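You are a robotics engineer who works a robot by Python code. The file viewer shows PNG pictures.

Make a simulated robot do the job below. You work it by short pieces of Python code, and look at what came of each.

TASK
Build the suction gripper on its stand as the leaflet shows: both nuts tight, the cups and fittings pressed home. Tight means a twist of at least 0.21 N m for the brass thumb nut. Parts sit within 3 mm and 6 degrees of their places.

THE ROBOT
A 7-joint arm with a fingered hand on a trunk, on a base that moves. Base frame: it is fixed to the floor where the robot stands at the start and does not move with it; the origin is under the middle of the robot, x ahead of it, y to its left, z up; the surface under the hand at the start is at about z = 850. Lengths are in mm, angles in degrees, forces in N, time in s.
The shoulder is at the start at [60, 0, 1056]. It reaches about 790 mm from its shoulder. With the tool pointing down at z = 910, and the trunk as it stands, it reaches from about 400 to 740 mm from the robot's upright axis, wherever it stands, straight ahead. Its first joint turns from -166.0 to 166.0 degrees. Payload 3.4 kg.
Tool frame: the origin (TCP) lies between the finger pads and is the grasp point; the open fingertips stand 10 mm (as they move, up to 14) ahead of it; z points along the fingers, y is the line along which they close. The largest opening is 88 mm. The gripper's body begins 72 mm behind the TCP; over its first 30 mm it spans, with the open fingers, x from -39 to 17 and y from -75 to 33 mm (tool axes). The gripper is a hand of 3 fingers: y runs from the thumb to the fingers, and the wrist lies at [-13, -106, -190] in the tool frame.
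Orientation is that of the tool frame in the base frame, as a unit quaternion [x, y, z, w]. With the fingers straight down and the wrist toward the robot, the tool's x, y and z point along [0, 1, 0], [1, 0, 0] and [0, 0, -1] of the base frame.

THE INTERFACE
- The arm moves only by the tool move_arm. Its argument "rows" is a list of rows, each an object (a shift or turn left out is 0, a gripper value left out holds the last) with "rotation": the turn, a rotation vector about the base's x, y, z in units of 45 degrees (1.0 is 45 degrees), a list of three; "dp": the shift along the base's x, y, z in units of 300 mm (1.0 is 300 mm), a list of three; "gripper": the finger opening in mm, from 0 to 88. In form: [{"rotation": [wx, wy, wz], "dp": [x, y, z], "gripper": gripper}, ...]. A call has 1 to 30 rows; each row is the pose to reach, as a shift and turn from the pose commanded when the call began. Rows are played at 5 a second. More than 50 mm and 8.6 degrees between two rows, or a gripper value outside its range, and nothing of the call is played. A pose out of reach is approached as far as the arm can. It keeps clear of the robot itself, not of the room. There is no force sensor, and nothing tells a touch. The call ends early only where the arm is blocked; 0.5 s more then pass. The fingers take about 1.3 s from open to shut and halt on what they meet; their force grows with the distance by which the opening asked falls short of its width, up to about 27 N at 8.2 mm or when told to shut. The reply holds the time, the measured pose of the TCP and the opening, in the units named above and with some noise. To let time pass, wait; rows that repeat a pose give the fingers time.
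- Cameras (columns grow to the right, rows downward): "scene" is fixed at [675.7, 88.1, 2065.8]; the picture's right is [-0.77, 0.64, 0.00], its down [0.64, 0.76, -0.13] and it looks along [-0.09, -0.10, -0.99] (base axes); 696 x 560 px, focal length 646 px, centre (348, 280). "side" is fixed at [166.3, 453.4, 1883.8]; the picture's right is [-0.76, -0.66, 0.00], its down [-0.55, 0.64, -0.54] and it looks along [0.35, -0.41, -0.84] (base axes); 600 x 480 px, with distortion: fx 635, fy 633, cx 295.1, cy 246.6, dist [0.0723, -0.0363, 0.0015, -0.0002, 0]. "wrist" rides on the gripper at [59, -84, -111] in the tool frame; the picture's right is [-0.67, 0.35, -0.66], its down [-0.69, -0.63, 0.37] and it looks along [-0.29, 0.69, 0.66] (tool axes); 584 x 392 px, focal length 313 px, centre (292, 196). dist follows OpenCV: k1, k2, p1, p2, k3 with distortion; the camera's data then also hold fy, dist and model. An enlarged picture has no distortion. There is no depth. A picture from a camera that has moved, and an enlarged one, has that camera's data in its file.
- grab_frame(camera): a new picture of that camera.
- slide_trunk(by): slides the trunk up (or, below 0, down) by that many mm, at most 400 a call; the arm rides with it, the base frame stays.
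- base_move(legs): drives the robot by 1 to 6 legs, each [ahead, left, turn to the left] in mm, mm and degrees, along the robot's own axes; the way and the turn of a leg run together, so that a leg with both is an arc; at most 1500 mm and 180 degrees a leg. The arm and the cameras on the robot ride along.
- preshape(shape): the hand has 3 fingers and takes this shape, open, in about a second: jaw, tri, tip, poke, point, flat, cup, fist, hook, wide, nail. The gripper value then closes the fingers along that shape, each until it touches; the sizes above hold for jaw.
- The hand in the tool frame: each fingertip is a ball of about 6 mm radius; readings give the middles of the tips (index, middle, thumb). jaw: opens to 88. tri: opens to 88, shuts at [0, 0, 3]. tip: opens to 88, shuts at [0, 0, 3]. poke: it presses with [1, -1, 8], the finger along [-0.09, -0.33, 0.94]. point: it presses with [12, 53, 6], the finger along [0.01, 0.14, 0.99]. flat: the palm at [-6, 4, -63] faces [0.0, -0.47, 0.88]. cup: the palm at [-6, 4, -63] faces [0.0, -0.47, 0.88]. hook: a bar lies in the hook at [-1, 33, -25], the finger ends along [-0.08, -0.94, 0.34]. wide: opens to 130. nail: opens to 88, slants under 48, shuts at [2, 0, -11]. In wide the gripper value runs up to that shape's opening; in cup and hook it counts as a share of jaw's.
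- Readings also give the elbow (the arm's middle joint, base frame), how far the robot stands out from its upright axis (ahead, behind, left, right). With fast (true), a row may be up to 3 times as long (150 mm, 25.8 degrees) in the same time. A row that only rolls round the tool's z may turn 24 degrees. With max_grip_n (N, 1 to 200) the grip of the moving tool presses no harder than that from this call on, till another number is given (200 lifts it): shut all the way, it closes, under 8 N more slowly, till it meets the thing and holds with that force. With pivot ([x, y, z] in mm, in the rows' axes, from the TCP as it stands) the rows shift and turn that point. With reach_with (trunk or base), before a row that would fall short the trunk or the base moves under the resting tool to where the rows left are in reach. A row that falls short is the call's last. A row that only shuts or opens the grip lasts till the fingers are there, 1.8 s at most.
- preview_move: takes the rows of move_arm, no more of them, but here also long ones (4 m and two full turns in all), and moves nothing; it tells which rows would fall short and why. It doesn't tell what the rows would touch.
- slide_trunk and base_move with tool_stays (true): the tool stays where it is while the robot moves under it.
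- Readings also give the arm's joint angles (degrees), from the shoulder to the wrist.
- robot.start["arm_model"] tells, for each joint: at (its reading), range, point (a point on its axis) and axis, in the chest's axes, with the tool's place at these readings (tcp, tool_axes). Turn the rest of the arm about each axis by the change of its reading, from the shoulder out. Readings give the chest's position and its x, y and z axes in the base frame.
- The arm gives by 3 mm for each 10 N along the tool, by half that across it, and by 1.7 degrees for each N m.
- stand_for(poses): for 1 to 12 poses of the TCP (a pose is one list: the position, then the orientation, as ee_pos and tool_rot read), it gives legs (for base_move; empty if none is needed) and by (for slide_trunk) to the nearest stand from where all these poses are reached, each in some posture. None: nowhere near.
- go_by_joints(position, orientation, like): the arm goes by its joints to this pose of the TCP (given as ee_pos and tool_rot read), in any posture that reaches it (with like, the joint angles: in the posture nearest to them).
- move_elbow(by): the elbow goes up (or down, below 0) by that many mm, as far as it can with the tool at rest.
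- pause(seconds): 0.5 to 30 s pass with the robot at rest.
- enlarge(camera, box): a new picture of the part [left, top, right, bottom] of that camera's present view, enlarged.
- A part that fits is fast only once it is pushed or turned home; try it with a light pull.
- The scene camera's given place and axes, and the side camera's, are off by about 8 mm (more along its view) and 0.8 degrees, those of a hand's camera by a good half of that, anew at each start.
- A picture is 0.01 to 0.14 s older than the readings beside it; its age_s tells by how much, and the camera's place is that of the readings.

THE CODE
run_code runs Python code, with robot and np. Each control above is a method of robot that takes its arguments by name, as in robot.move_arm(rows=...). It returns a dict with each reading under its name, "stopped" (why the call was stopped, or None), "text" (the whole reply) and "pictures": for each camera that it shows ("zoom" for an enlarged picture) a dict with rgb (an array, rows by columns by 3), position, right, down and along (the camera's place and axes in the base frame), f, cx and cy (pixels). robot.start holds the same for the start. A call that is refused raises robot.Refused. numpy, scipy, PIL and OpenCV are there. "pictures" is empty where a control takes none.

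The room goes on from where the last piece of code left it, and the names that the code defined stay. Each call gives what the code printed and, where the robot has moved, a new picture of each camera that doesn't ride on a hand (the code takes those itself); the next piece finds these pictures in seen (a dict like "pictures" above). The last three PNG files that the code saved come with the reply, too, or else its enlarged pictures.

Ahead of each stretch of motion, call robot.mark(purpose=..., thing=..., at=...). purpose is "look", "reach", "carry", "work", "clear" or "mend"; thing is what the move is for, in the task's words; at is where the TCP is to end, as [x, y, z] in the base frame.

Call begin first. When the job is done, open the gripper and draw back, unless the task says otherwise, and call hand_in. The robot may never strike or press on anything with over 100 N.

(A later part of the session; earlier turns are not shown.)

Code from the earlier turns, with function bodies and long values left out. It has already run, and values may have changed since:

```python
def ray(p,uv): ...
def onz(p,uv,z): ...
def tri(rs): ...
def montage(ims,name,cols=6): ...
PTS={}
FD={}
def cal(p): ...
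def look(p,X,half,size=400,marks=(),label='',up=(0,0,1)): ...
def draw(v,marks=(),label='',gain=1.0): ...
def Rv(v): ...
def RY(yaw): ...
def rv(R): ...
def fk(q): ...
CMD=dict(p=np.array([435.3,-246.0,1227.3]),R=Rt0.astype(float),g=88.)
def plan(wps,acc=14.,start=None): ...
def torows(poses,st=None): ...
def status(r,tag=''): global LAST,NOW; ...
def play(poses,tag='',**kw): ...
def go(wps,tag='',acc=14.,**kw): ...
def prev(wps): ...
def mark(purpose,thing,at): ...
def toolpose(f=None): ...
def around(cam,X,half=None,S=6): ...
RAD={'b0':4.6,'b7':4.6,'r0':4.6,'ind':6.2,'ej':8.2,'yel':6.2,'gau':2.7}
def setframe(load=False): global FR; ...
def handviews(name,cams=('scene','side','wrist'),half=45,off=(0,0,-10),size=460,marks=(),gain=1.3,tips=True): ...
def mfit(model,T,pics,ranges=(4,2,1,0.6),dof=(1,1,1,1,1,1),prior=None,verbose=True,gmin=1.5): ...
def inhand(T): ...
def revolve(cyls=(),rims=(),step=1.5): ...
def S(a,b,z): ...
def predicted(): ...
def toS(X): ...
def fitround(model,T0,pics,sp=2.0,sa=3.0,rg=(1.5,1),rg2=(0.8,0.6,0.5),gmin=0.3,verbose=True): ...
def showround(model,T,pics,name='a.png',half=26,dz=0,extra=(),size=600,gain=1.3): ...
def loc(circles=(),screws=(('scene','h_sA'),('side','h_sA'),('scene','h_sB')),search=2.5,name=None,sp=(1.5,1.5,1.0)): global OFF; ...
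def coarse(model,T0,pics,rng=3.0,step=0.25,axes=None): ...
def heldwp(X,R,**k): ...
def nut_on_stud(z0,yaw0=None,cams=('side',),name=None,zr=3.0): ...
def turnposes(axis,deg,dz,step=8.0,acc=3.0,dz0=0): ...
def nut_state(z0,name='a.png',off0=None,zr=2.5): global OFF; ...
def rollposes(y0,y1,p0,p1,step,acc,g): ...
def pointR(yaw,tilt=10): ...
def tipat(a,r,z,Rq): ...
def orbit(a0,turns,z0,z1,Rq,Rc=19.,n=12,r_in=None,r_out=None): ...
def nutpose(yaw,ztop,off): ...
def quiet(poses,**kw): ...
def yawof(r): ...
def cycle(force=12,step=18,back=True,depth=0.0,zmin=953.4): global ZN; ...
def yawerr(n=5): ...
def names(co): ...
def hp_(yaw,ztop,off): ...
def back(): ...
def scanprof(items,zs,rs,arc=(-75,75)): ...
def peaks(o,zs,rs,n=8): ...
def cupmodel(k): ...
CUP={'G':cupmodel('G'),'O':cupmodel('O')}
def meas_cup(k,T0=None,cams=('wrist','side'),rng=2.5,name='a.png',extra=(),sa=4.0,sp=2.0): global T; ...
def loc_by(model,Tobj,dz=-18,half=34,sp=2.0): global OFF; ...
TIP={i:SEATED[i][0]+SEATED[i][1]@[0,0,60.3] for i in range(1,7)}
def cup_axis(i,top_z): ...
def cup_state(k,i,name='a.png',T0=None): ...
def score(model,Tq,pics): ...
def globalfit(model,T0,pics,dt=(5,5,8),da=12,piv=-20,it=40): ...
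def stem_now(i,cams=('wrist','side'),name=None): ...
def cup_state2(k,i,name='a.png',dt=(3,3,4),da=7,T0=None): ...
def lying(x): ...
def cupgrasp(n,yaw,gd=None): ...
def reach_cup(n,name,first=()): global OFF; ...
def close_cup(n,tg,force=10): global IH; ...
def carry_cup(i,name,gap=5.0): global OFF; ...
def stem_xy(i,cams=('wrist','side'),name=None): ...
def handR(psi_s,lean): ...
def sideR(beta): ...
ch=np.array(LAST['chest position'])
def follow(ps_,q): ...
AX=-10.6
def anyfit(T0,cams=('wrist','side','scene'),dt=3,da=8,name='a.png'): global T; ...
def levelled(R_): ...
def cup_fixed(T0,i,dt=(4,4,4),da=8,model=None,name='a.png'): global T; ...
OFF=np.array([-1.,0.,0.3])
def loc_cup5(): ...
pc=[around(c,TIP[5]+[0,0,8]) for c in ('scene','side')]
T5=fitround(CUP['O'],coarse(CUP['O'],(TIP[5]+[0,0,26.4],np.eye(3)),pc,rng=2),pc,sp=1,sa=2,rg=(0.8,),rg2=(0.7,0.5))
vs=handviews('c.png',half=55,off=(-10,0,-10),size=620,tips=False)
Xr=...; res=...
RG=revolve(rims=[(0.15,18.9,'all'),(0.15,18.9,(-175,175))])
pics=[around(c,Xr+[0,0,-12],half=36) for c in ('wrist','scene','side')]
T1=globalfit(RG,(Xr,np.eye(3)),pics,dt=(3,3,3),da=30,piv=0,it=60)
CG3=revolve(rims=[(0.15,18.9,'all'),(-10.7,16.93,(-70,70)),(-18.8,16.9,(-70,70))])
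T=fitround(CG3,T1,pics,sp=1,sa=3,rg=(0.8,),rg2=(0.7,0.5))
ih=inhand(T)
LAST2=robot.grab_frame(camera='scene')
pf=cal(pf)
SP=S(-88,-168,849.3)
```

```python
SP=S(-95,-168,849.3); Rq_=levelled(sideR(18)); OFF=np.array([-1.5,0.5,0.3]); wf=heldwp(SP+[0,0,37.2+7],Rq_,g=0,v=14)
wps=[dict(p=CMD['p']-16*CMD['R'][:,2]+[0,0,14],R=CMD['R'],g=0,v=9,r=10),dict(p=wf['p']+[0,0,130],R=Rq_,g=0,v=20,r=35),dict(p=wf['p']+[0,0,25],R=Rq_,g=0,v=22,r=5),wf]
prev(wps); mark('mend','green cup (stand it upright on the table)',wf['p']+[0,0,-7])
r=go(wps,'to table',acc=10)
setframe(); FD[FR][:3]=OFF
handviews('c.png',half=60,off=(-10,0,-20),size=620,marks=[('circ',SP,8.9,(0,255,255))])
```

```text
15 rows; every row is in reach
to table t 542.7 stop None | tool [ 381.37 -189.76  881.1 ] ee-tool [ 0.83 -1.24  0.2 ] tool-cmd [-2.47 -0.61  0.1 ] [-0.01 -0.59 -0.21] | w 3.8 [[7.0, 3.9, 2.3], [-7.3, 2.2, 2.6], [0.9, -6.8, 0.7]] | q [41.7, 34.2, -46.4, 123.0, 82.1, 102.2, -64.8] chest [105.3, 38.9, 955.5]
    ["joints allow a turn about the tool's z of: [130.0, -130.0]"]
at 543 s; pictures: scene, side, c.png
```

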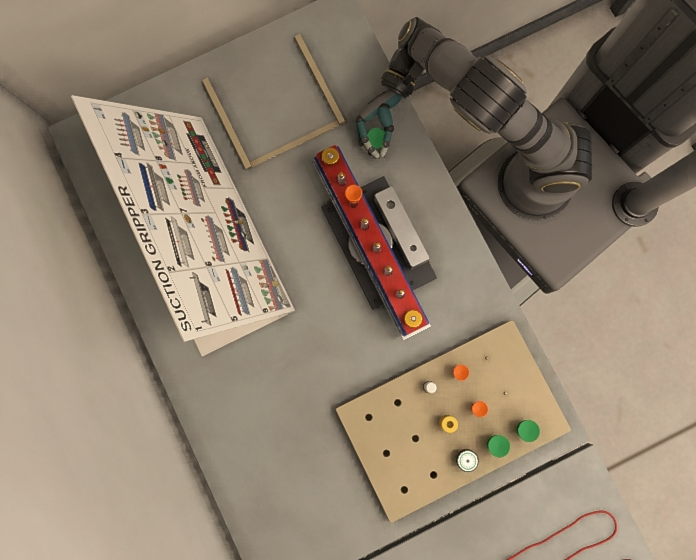

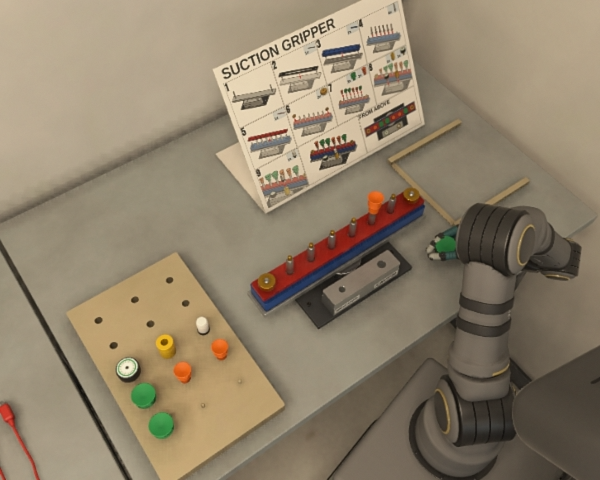

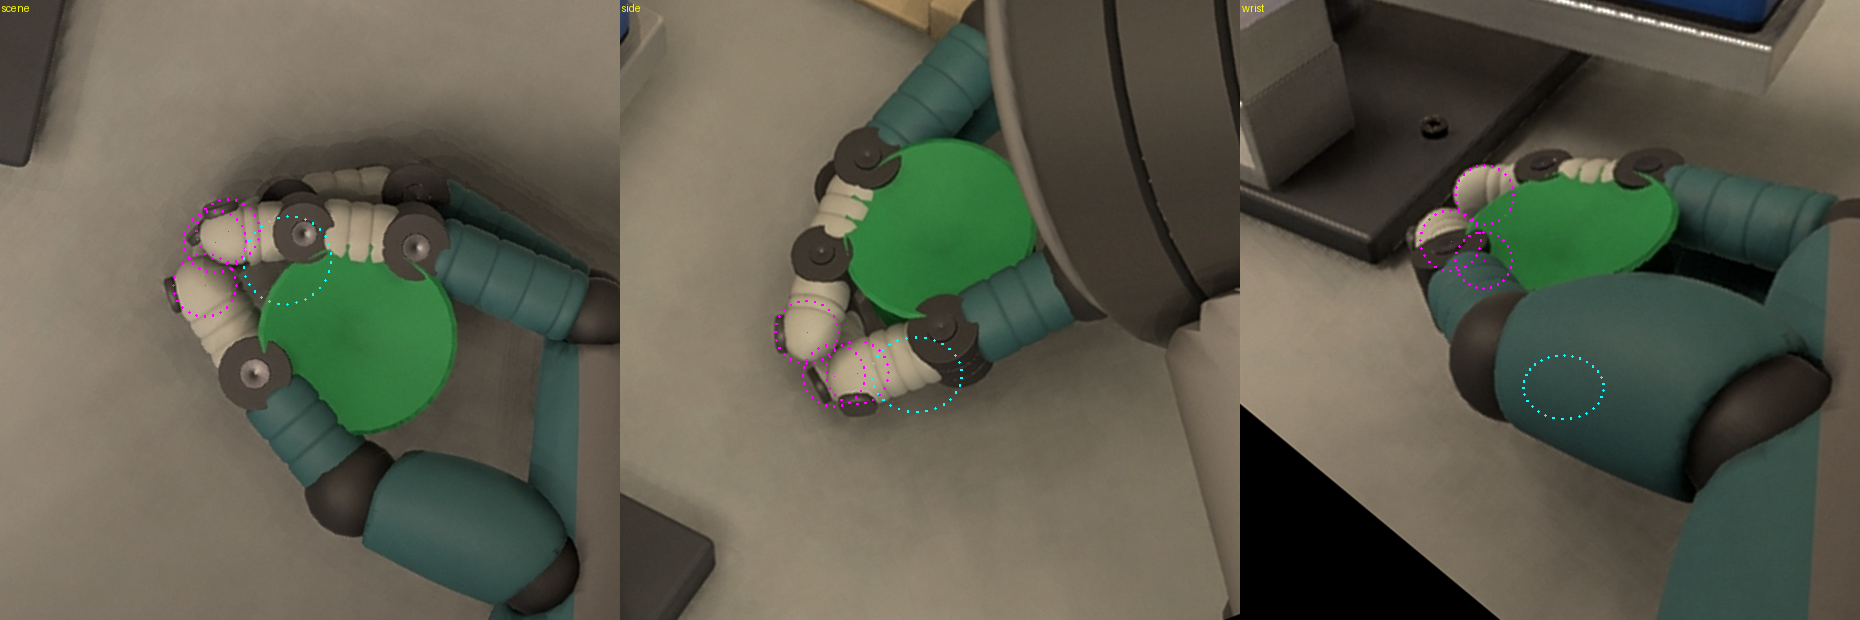

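```python
vs=handviews('c.png',half=60,off=(-10,0,-20),size=620,tips=False)
Xr,res=tri([ray(vs['scene'],np.array([358.,338.])),ray(vs['side'],np.array([322.,230.]))]); print(Xr,res)
pics=[around(c,Xr+[0,0,-5],half=30) for c in ('scene','side','wrist')]
best=None
T1=globalfit(RG,(Xr,np.eye(3)),pics[:2],dt=(3,3,3),da=25,piv=0,it=60); print(T1[0],np.degrees(T1[1][:2,2]))
T1=fitround(RG,T1,pics[:2],sp=1,sa=4,rg=(0.8,),rg2=(0.7,0.5))
Tw=mfit(RG,coarse(RG,T1,pics[2:],rng=3),pics[2:],ranges=(1.5,1,0.6),dof=(1,1,1,0,0,0),prior=lambda t,R:(t-T1[0])/1.5,gmin=0.3)
FD[FR][:3]+=T1[0]-Tw[0]; OFF=FD[FR][:3].copy(); print('off',OFF)
pics[2]=around('wrist',Xr+[0,0,-5],half=30)
T=fitround(RG,T1,pics,sp=1,sa=4,rg=(0.8,),rg2=(0.7,0.5))
showround(CUP['G'],T,pics,'a.png',half=34,dz=-8,size=600)
ih=inhand(T); print('bottom',toS(T[0]+T[1]@[0,0,-37.2]),'tilt',np.degrees(T[1][:2,2]),'in hand top',ih[0],'axis',ih[1][:,2])
```

```text
[ 368.83 -210.84  897.85] [0.21043160286962623, 0.21043160286956994]
[ 369.59 -210.61  898.41] [15.29 12.51]
  fit [('scene', 66, 57), ('side', 64, 52)] t [ 369.63 -210.55  898.48] yaw,rx,ry [  1.66 -12.24  14.93] sd [0.03 0.03 0.1  0.31 0.41]
  fit [('wrist', 54, 31)] t [ 372.9  -209.75  898.29] yaw,rx,ry [  1.66 -12.24  14.93] sd [0.29 0.1  0.12]
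off [-4.77 -0.3   0.49]
  fit [('scene', 65, 54), ('side', 67, 52), ('wrist', 59, 34)] t [ 369.6  -210.55  898.48] yaw,rx,ry [  1.65 -12.2   13.47] sd [0.03 0.02 0.04 0.15 0.17]
bottom [-104.33 -180.13  863.12] tilt [13.01 12.16] in hand top [ 11.08   0.8  -26.47] axis [ 1.   -0.08  0.05]
at 543 s; pictures: c.png, a.png
```

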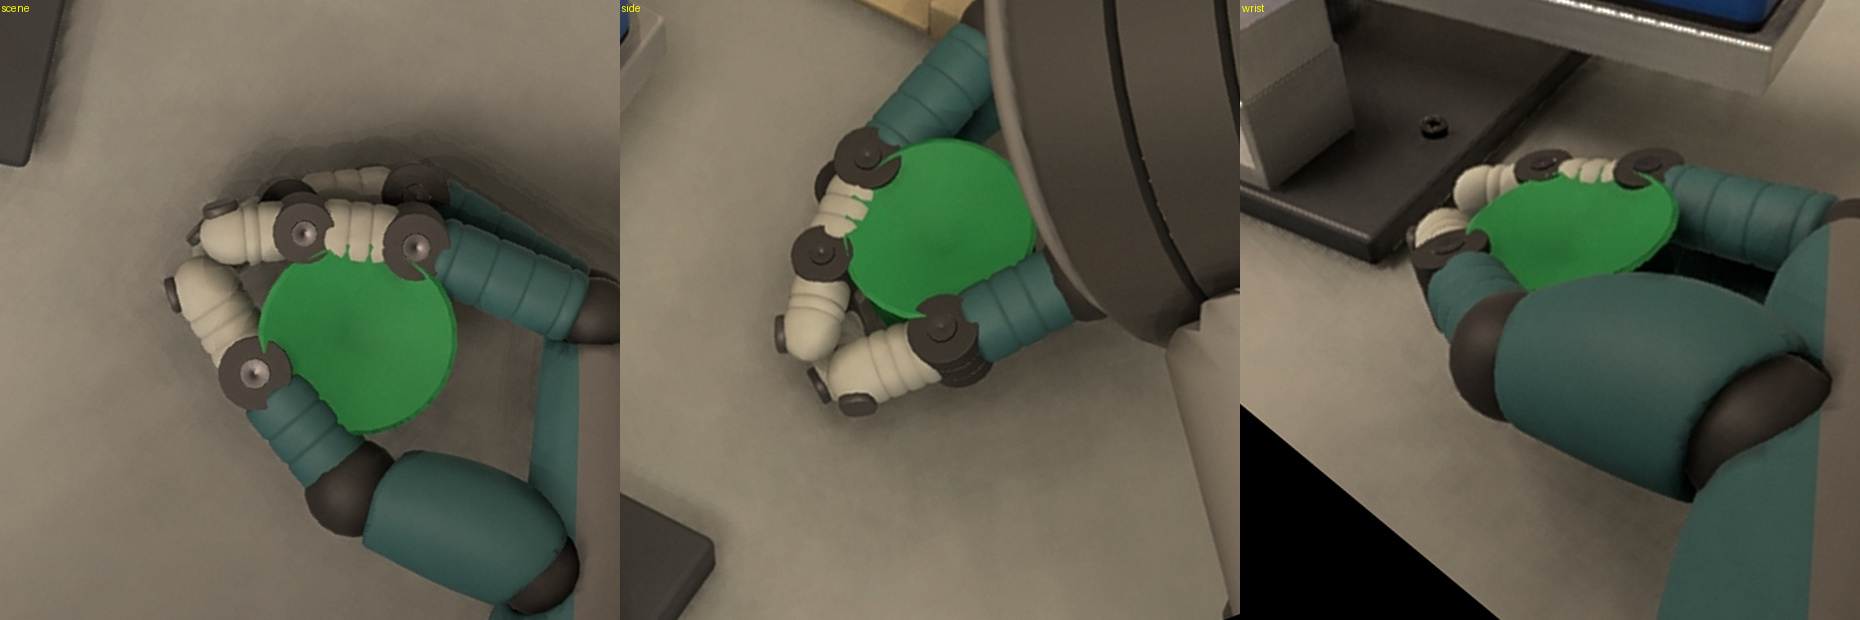

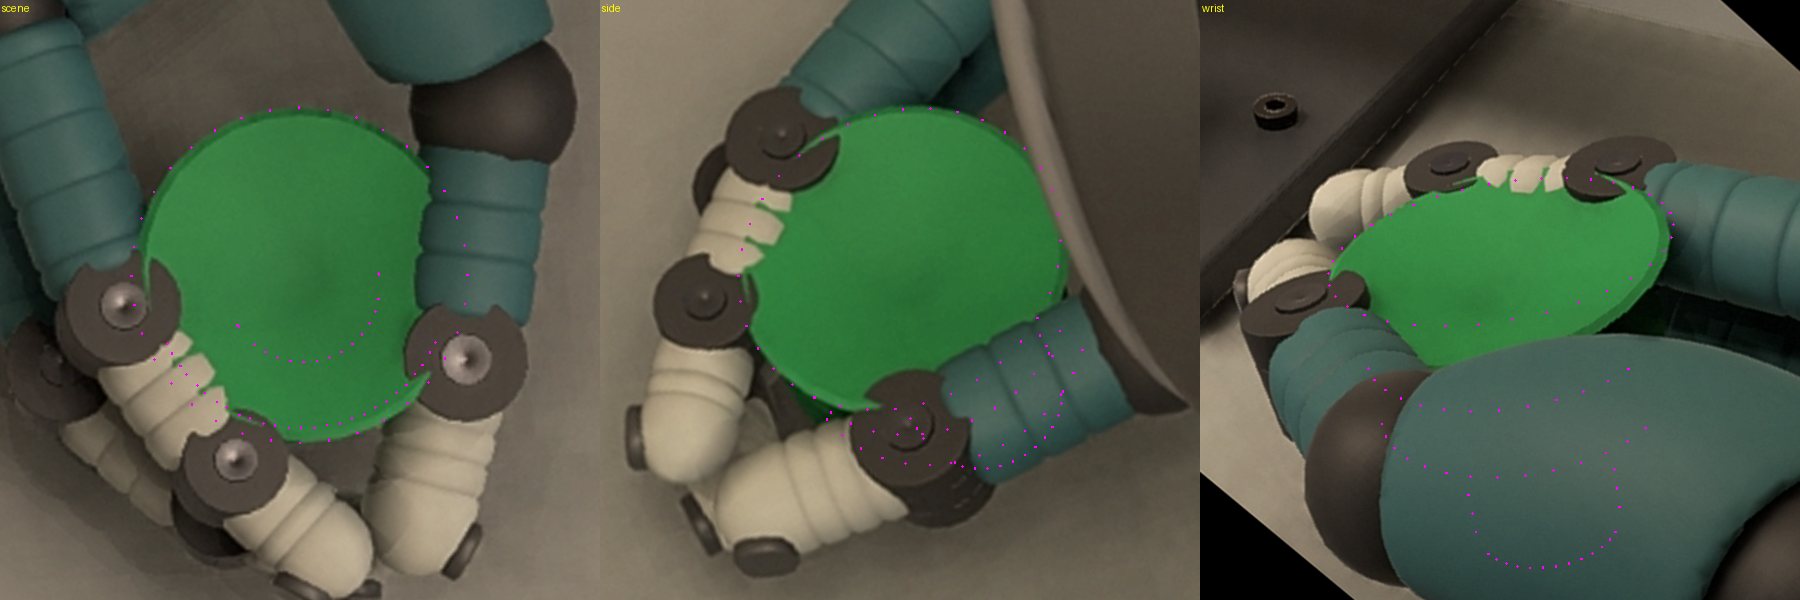

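```python
t_,R_=toolpose(); ims=[]
ball=[((-11,-55,-98),28),((-12,-75,-135),32),((-13,-106,-190),42)]
for cam in ('scene','side'):
    X_=t_+R_@np.array([-12,-60,-120.]); pq_=around(cam,X_,half=130); v=look(pq_,X_,135,900,[],cam,up=(1,0,0))
    ims.append(draw(v,[('ball',t_+R_@np.array(c_,float),r_) for c_,r_ in ball]+[('pts',[S(-205,b_,849.3) for b_ in np.arange(-400,-100,4.)],0,(0,255,255))],cam,1.7))
montage(ims,'a.png',2)
```

```text
at 543 s; pictures: a.png
```

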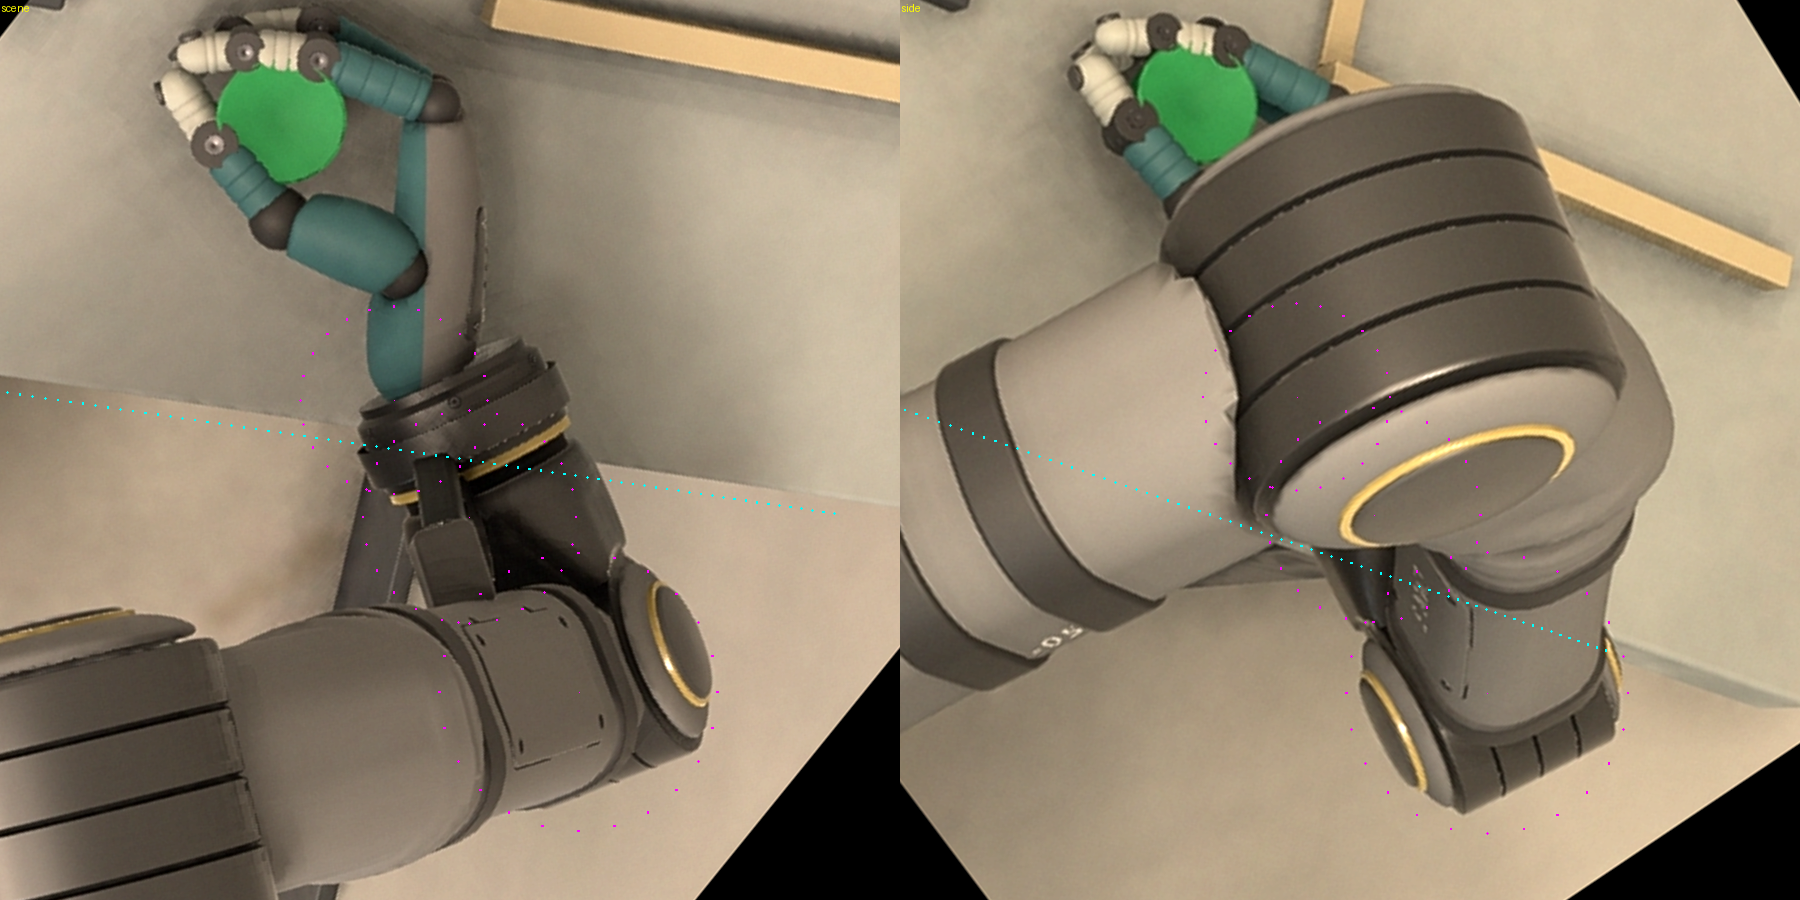

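```python
IH=inhand(T); OFF=np.array([-3.5,0.,0.4]); Rq_=levelled(CMD['R']); Rq_=Rv(0.15*rv(CMD['R']@Rq_.T))@Rq_
SP=S(-132,-182,849.3); top=SP+Rq_@IH[1]@[0,0,37.2]+[0,0,7]; wf=heldwp(top,Rq_,g=0,v=8)
for f_ in (0,0.25,0.5,0.75,1):
    R_=Rv(f_*rv(Rq_@CMD['R'].T))@CMD['R']; t_=CMD['p']+f_*(wf['p']-CMD['p'])+OFF
    c_=t_+R_@np.array([-12,-46,-111.]); print(f_,'collar front',np.round(toS(c_)),'low',round(c_[2]-33,1),'palm',round((t_+R_@np.array([-24,20,-70.]))[2],1))
prev([wf])
```

```text
0 collar front [-169. -237.  906.] low 872.8 palm 872.7
0.25 collar front [-178. -240.  898.] low 865.0 palm 868.5
0.5 collar front [-187. -243.  890.] low 857.2 palm 864.4
0.75 collar front [-195. -245.  882.] low 849.2 palm 860.3
1 collar front [-203. -247.  874.] low 841.3 palm 856.3
12 rows; every row is in reach
at 543 s; pictures: scene, side
```

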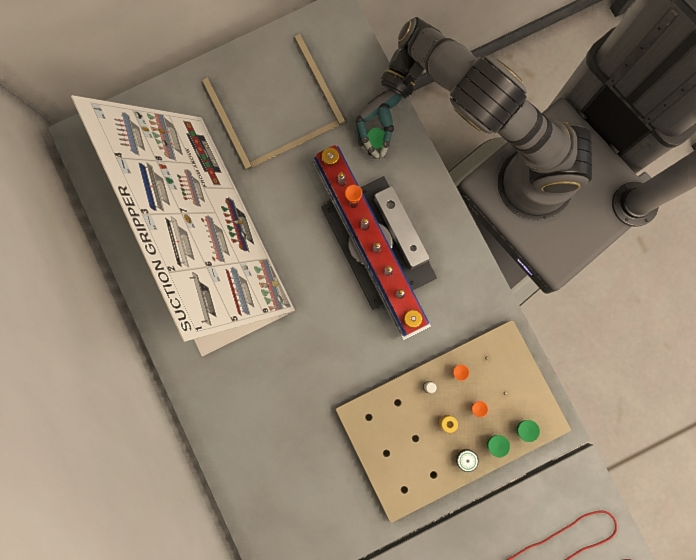

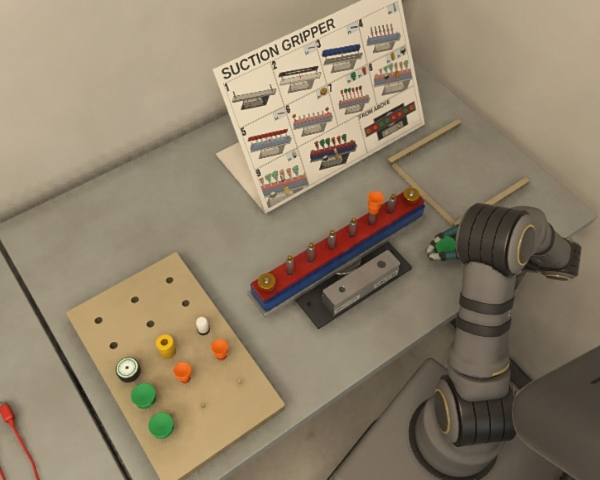

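```python
OFF=np.array([-4.,0.,0.4]); R0_=levelled(CMD['R']); Rq_=Rv(0.58*rv(CMD['R']@R0_.T))@R0_
def collar_low(t_,R_): return (t_+R_@np.array([-12,-46,-111.]))[2]-33
bot=T[0]+T[1]@[0,0,-37.2]; ax=Rq_@IH[1][:,2]; tl_=np.degrees(np.arccos(ax[2]))
top=np.array([bot[0],bot[1],849.3+8.9*np.sin(np.radians(tl_))+4.0])+37.2*ax; wf=heldwp(top,Rq_,g=0,v=7)
print(tl_,wf['p']+OFF,collar_low(wf['p']+OFF,Rq_))
r=go([wf],'level'); setframe(); FD[FR][:3]=OFF
def rimfit(T0,da=12,dt=4):
    global T,OFF
    pics=[around(c,T0[0]+[0,0,-5],half=30) for c in ('scene','side','wrist')]
    T1=globalfit(RG,T0,pics[:2],dt=(dt,dt,dt),da=da,piv=0,it=60); T1=fitround(RG,T1,pics[:2],sp=1,sa=4,rg=(0.8,),rg2=(0.7,0.5)); T=T1
    showround(CUP['G'],T,pics,'a.png',half=34,dz=-8,size=600)
    b_=T[0]+T[1]@[0,0,-37.2]; tl=np.arccos(T[1][2,2]); ih=inhand(T)
    print('low edge over table',b_[2]-8.9*np.sin(tl)-849.3,'tilt',np.degrees(tl),'in hand top',ih[0],'axis',ih[1][:,2],'collar',collar_low(*toolpose()))
rimfit(predicted())
```

```text
10.746069548623701 [ 377.09 -191.23  877.43] 852.7231696591234
level t 544.6 stop None | tool [ 380.15 -191.36  878.52] ee-tool [-0.35 -1.64 -0.42] tool-cmd [-0.95 -0.13  1.49] [ 0.3  -0.4   0.02] | w 3.8 [[7.0, 3.9, 2.3], [-7.3, 2.2, 2.6], [0.9, -6.8, 0.7]] | q [57.2, 35.9, -30.3, 120.8, 80.3, 102.4, -65.1] chest [104.2, 39.8, 955.3]
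    ["joints allow a turn about the tool's z of: [130.0, -130.0]"]
  fit [('scene', 65, 57), ('side', 67, 55)] t [ 365.99 -213.73  890.48] yaw,rx,ry [ 0.18 -7.86  1.04] sd [0.03 0.04 0.1  0.22 0.33]
low edge over table 3.104462390350136 tilt 7.926642395458145 in hand top [ 10.22   0.64 -26.35] axis [ 0.98 -0.19  0.01] collar 851.6713583419273
at 545 s; pictures: scene, side, a.png
```

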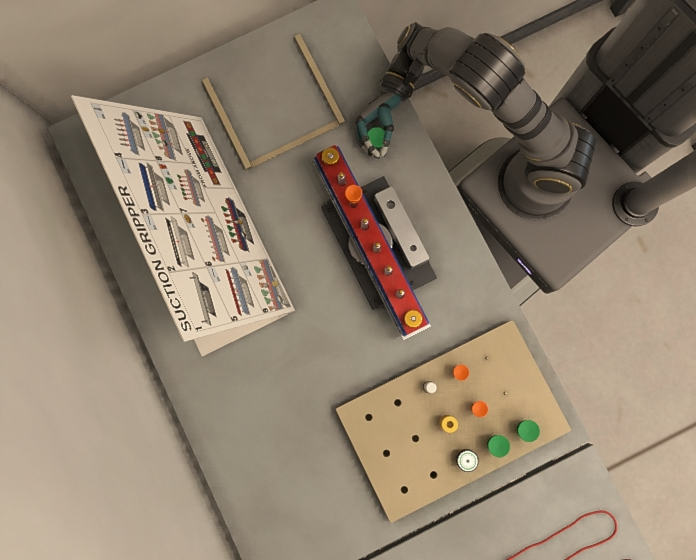

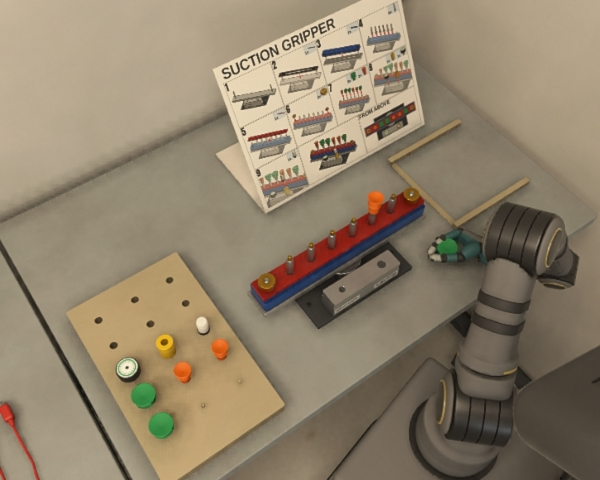

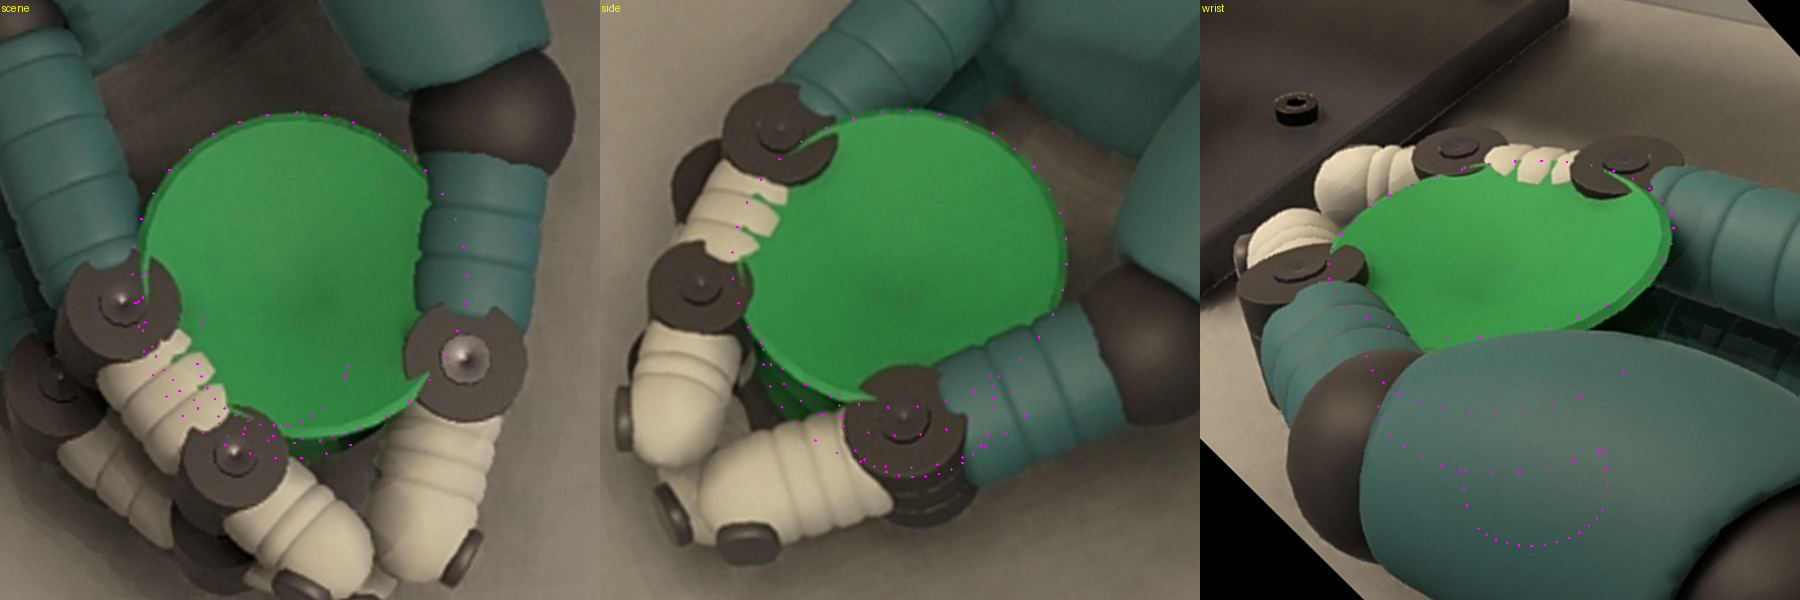

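```python
Rd=Rv(np.degrees(2.6/85)*(-1)*CMD['R'][:,1])@CMD['R']
piv=CMD['p']+CMD['R']@np.array([-12,-46,-111.]); pd_=piv-Rd@np.array([-12,-46,-111.])
if pd_[2]>CMD['p'][2]:
    Rd=Rv(np.degrees(2.6/85)*CMD['R'][:,1])@CMD['R']; pd_=piv-Rd@np.array([-12,-46,-111.])
print(pd_-CMD['p'])
rows=torows([dict(p=(pd_+CMD['p'])/2,R=Rv(0.5*rv(Rd@CMD['R'].T))@CMD['R'],g=0),dict(p=pd_,R=Rd,g=0)])
rows+=[dict(rows[-1])]+[dict(rows[-1],gripper=float(g_)) for g_ in (7,10.5,14,17.5,21,24.5,28,31.5,35,40)]
r=robot.move_arm(rows=rows); CMD.update(p=pd_,R=Rd,g=40.); status(r,'set down'); setframe(); FD[FR][:3]=OFF
handviews('c.png',half=60,off=(-10,0,-20),size=620)
```

```text
[-0.46  0.15 -3.38]
set down t 548.7 stop None | tool [ 378.73 -191.52  874.05] ee-tool [1.47 0.02 0.05] tool-cmd [-1.9  -0.43  0.4 ] [-0.02 -0.34 -0.22] | w 39.3 [[7.1, 25.3, 3.3], [-7.1, 26.7, 3.2], [-0.1, -25.8, 1.8]] | q [56.7, 35.2, -30.8, 121.3, 79.9, 101.0, -66.1] chest [104.2, 39.8, 955.3]
    ["joints allow a turn about the tool's z of: [130.0, -130.0]"]
at 549 s; pictures: scene, side, c.png
```

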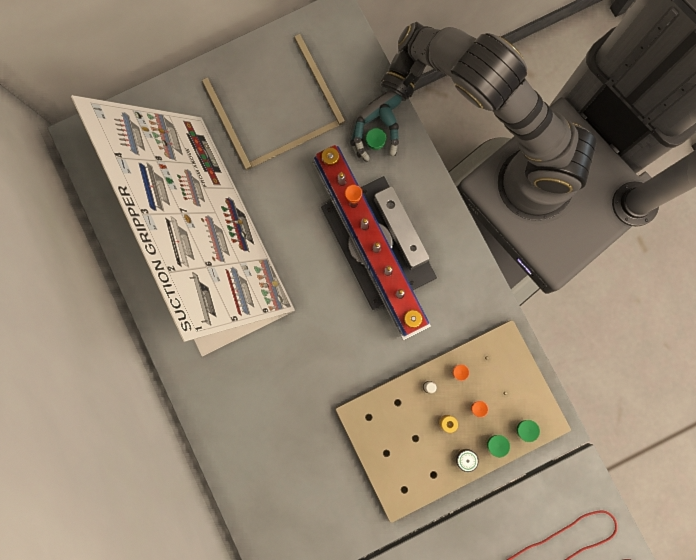

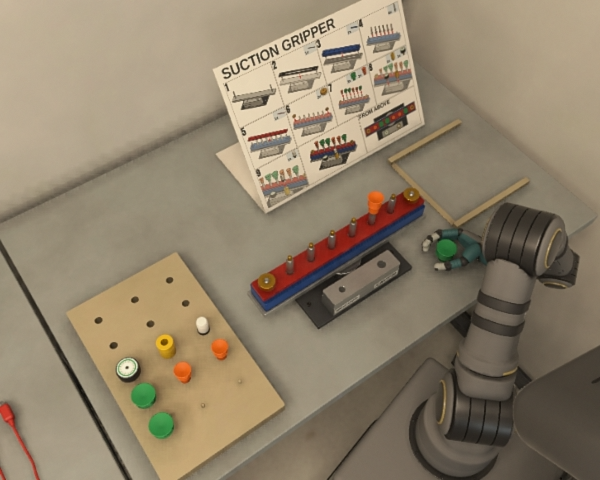

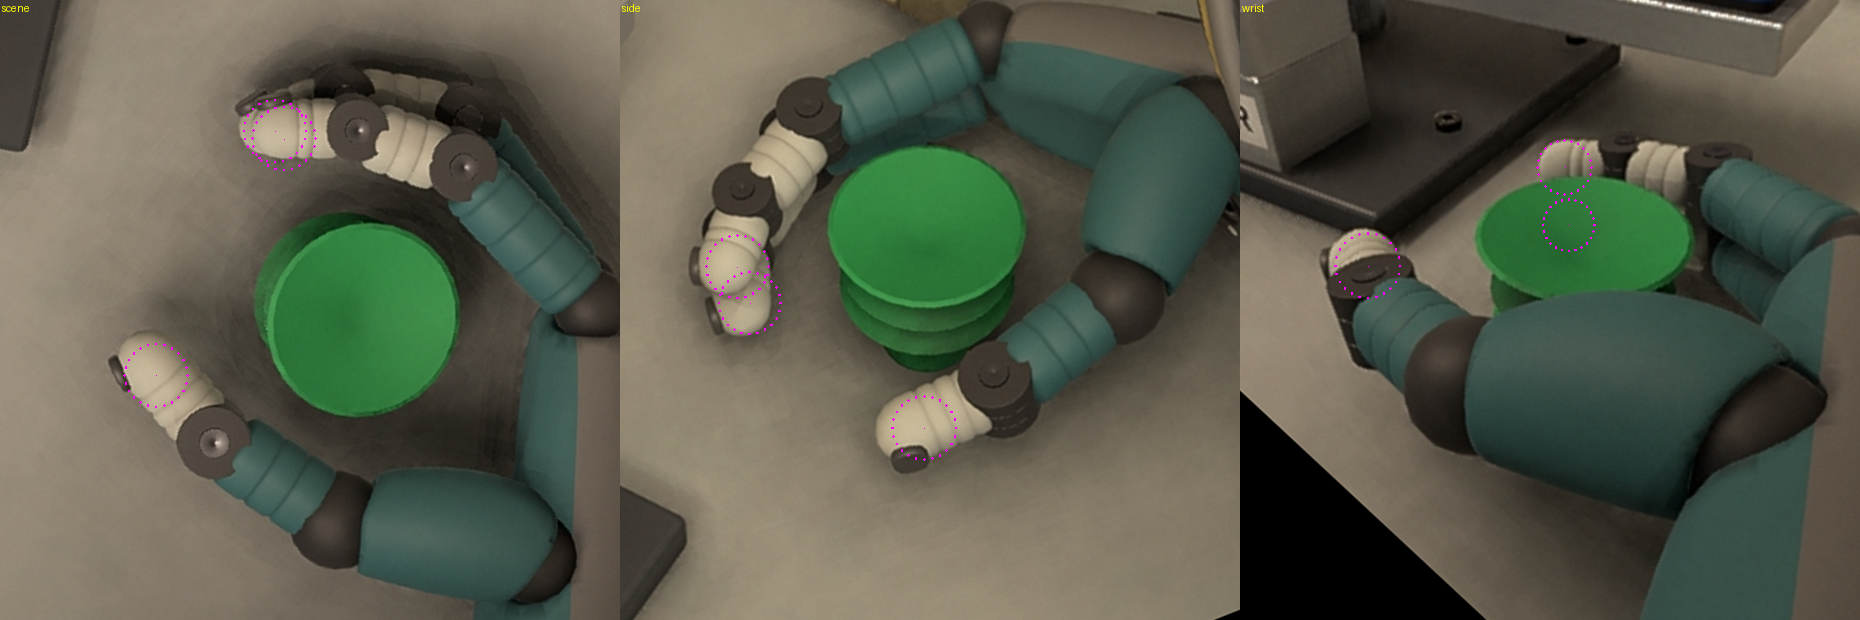

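```python
pc=[around(c,T[0]+[0,0,-15]) for c in ('scene','side')]
T0=coarse(CUP['G'],(np.array([T[0][0],T[0][1]-3,886.5]),np.eye(3)),pc,rng=7); Tg_=fitround(CUP['G'],T0,pc,sp=1,sa=1,rg=(0.8,),rg2=(0.7,0.5)); print(toS(Tg_[0]))
PTS['G0']=Tg_[0].copy(); RAD['G0']=18.9
GD=-8.8; OFF=np.array([-1.5,0.3,0.5]); tg=cupgrasp('G0',10)
wps=[dict(p=CMD['p']+[0,0,52],R=CMD['R'],g=54,v=16,r=14),dict(p=tg-OFF+[0,0,62],R=RY(10),g=54,v=45,r=22),dict(p=tg-OFF+[0,0,18],R=RY(10),g=54,v=16,r=4),dict(p=tg-OFF,R=RY(10),g=54,v=7)]
prev(wps); ps_=plan(wps)
for q_ in ps_[::2]: print(np.round(toS(q_['p'])),np.round(q_['R'][2],2),round(collar_low(q_['p'],q_['R'])),round(q_['g']))
```

```text
fit [('scene', 72, 63), ('side', 80, 79)] t [ 366.86 -214.34  886.7 ] yaw,rx,ry [ 0.   -0.2   0.06] sd [0.02 0.04 0.07 0.08 0.09]
[ -99.76 -174.79  886.7 ]
23 rows; every row is in reach
[ -92. -149.  882.] [ 0.98 -0.14 -0.15] 861 42
[ -92. -149.  914.] [ 0.98 -0.14 -0.15] 892 51
[ -92. -150.  927.] [ 0.97 -0.1  -0.22] 912 54
[ -93. -154.  929.] [ 0.91 -0.02 -0.42] 933 54
[ -94. -158.  932.] [ 0.78  0.04 -0.62] 956 54
[ -95. -163.  935.] [ 0.61  0.07 -0.79] 978 54
[ -97. -167.  937.] [ 0.41  0.07 -0.91] 997 54
[ -98. -171.  940.] [ 0.18  0.04 -0.98] 1012 54
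[ -98. -174.  939.] [ 0.02  0.01 -1.  ] 1016 54
[ -98. -174.  915.] [-0.  0. -1.] 993 54
[ -98. -174.  893.] [-0.  0. -1.] 971 54
[ -98. -174.  880.] [-0.  0. -1.] 958 54
at 549 s; pictures: scene, side, 1612_zoom.png, 1613_zoom.png
```

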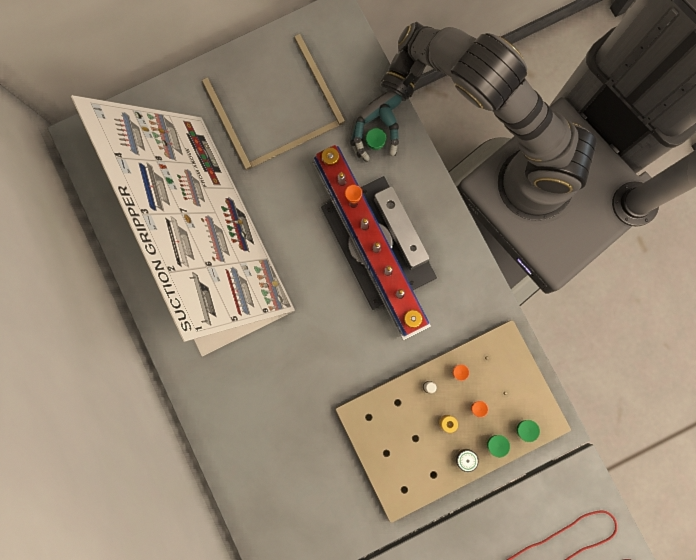

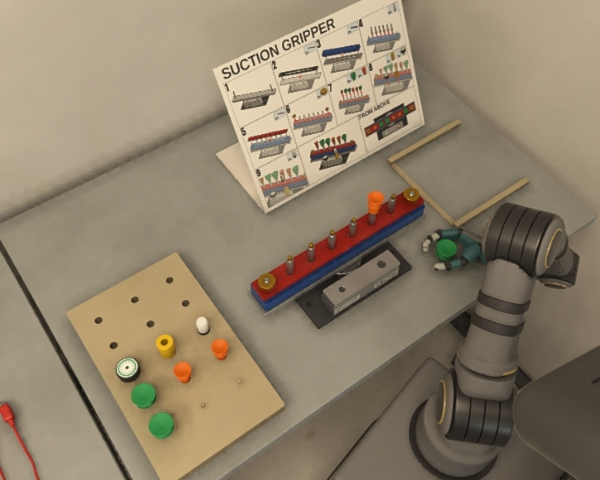

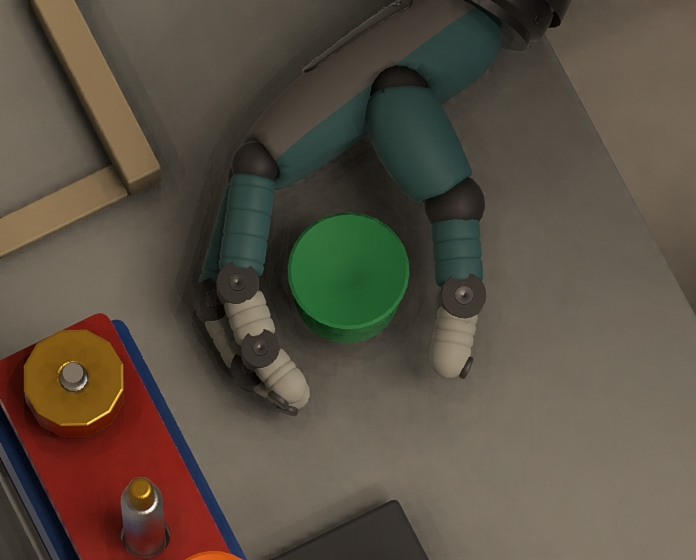

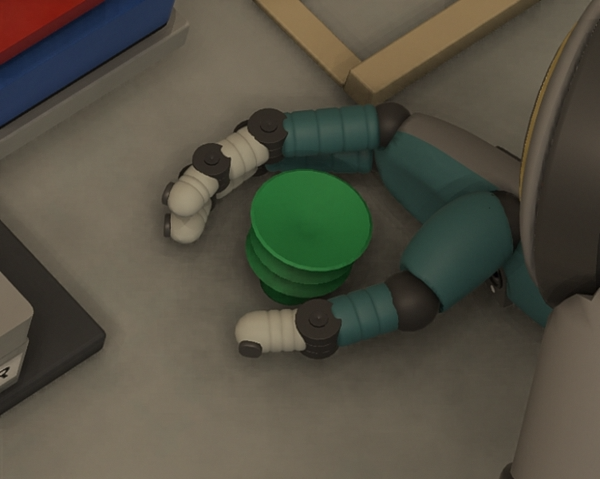

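```python
mark('mend','green cup (grip it from above)',tg)
r=play(ps_,'to cup'); setframe(); FD[FR][:3]=OFF; loc_by(CUP['G'],(PTS['G0'],np.eye(3))); print('tool-tg',toolpose()[0]-tg)
def close_cup(n,tg,force=10):
    global IH
    e=tg-toolpose()[0]; ps_=[]
    if np.linalg.norm(e)>1.2: ps_=[dict(p=CMD['p']+e,R=CMD['R'],g=CMD['g'])]
    pp=ps_[-1]['p'] if ps_ else CMD['p'].copy()
    r=play(ps_+[dict(p=pp,R=CMD['R'].copy(),g=0.)],'close',max_grip_n=force)
    loc([],screws=(('scene','h_sA'),('side','h_sA')),search=2,sp=(1,1,1))
    meas_cup(n[0],T0=(PTS[n].copy(),np.eye(3))); IH=inhand(T); print(T[0]-PTS[n])
if np.linalg.norm(toolpose()[0]-tg)<4: close_cup('G0',tg)
```

```text
to cup t 554.1 stop None | tool [ 366.6  -214.76  880.98] ee-tool [ 0.7   0.46 -1.68] tool-cmd [-1.68 -0.62  0.59] [ 0.36 -0.09  0.47] | w 52.5 [[6.4, 32.2, 3.2], [-6.4, 32.8, 3.2], [-0.4, -32.9, 2.5]] | q [39.9, -1.4, -30.6, 125.6, 43.8, 58.2, -105.6] chest [104.2, 40.0, 955.3]
    ["joints allow a turn about the tool's z of: [200.0, -100.0]"]
  fit [('wrist', 80, 75)] t [ 366.59 -214.84  886.94] yaw,rx,ry [-0.  0.  0.] sd [0.12 0.05 0.16]
off [-1.23  0.8   0.26]
tool-tg [ 0.27  0.5  -0.24]
close t 555.7 stop None | tool [ 365.8  -214.49  881.85] ee-tool [ 2.2  -0.31 -0.85] tool-cmd [-2.47 -0.35  1.45] [ 0.36 -0.08  0.38] | w 28.0 [[6.9, 17.7, 3.1], [-7.6, 19.5, 3.5], [0.0, -20.1, 1.9]] | q [39.9, -1.5, -30.6, 125.5, 43.8, 58.2, -105.5] chest [104.1, 40.0, 955.3]
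    ["joints allow a turn about the tool's z of: [200.0, -100.0]"]
loc off [-1.36  0.4   0.79] n 2 res [0.05, 0.06] sd [0.21 0.33 0.55]
  fit [('wrist', 76, 66), ('side', 81, 75)] t [ 367.8  -214.56  886.35] yaw,rx,ry [ 0.   -0.27  2.14] sd [0.04 0.04 0.06 0.07 0.08]
in hand [-0.93  0.73 -5.16] axis [0.22 2.29] | bottom [ 366.41 -214.73  849.18] tilt [2.14 0.27]
[ 0.94 -0.22 -0.35]
at 556 s; pictures: scene, side, a.png
```

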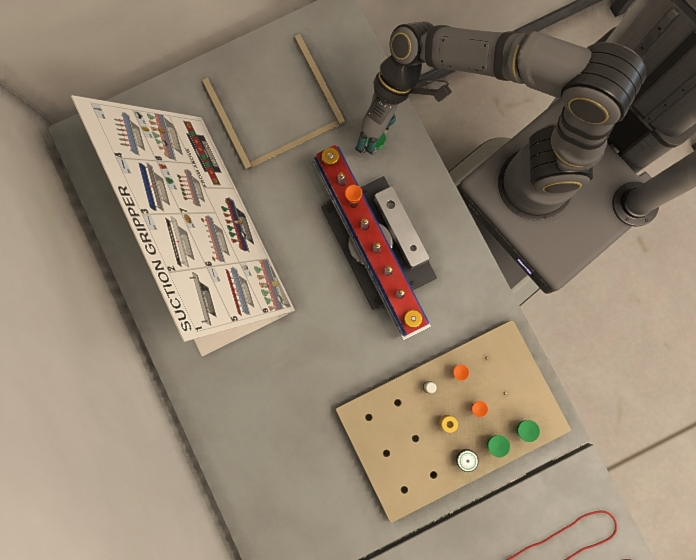

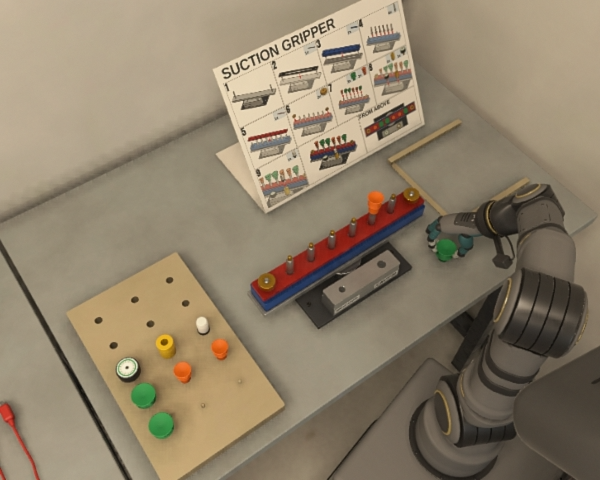

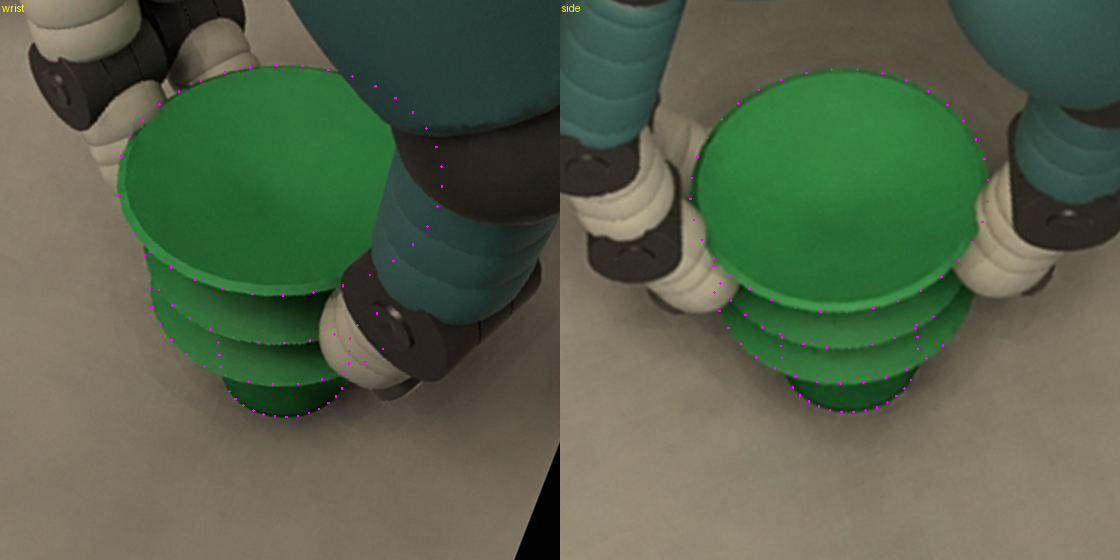

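```python
i=6; k='G'; OFF=np.array([-1.,0.,0.6]); Rg_=levelled(RY(12)); top=TIP[6]+[0,0,37.2+5]
w3=heldwp(top+[0,0,13],Rg_,g=0,v=30,r=11); w4=heldwp(top,Rg_,g=0,v=9)
wps=[dict(p=np.r_[CMD['p'][:2]+[8,3],w3['p'][2]-3],R=CMD['R'],g=0,v=34,r=55),w3,w4]
prev(wps); mark('carry','green cup (onto the rightmost stem)',w4['p']+[0,0,-16])
r=go(wps,'carry')
b=cup_state2(k,i); Tc=T; TIP[6]=stem_xy(6); T=Tc; print(T[0]+T[1]@[0,0,-37.2]-TIP[6])
```

```text
12 rows; every row is in reach
carry t 558.6 stop None | tool [ 477.88 -178.3  1026.21] ee-tool [0.62 2.1  1.29] tool-cmd [-2.08 -1.95  0.71] [ 0.34 -0.01  0.51] | w 24.5 [[7.8, 16.7, 3.3], [-6.8, 17.7, 3.4], [-0.1, -20.5, 3.4]] | q [31.0, -4.2, -19.1, 101.6, 36.4, 67.2, -72.4] chest [104.3, 40.1, 955.3]
    ["joints allow a turn about the tool's z of: [170.0, -70.0]"]
loc off [-1.15  0.5   1.  ] n 3 res [0.04, 0.02, 0.04] sd [0.18 0.27 0.52]
  fit [('wrist', 77, 67), ('side', 80, 76)] t [ 478.95 -176.87 1030.91] yaw,rx,ry [ 2.13  2.3  -0.38] sd [0.04 0.04 0.06 0.08 0.08]
in hand [-0.98  0.1  -4.42] axis [-1.64  1.58] | bottom [ 479.14 -175.37  993.74] tilt [-0.3  -2.31]
   => bottom - tip [-0.52  1.8   4.65]
 stem 6 foot [ 1.13 -0.19] tip [ 1.2  -0.2  60.35]
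[-0.06  2.23  4.65]
at 559 s; pictures: scene, side, a.png
```

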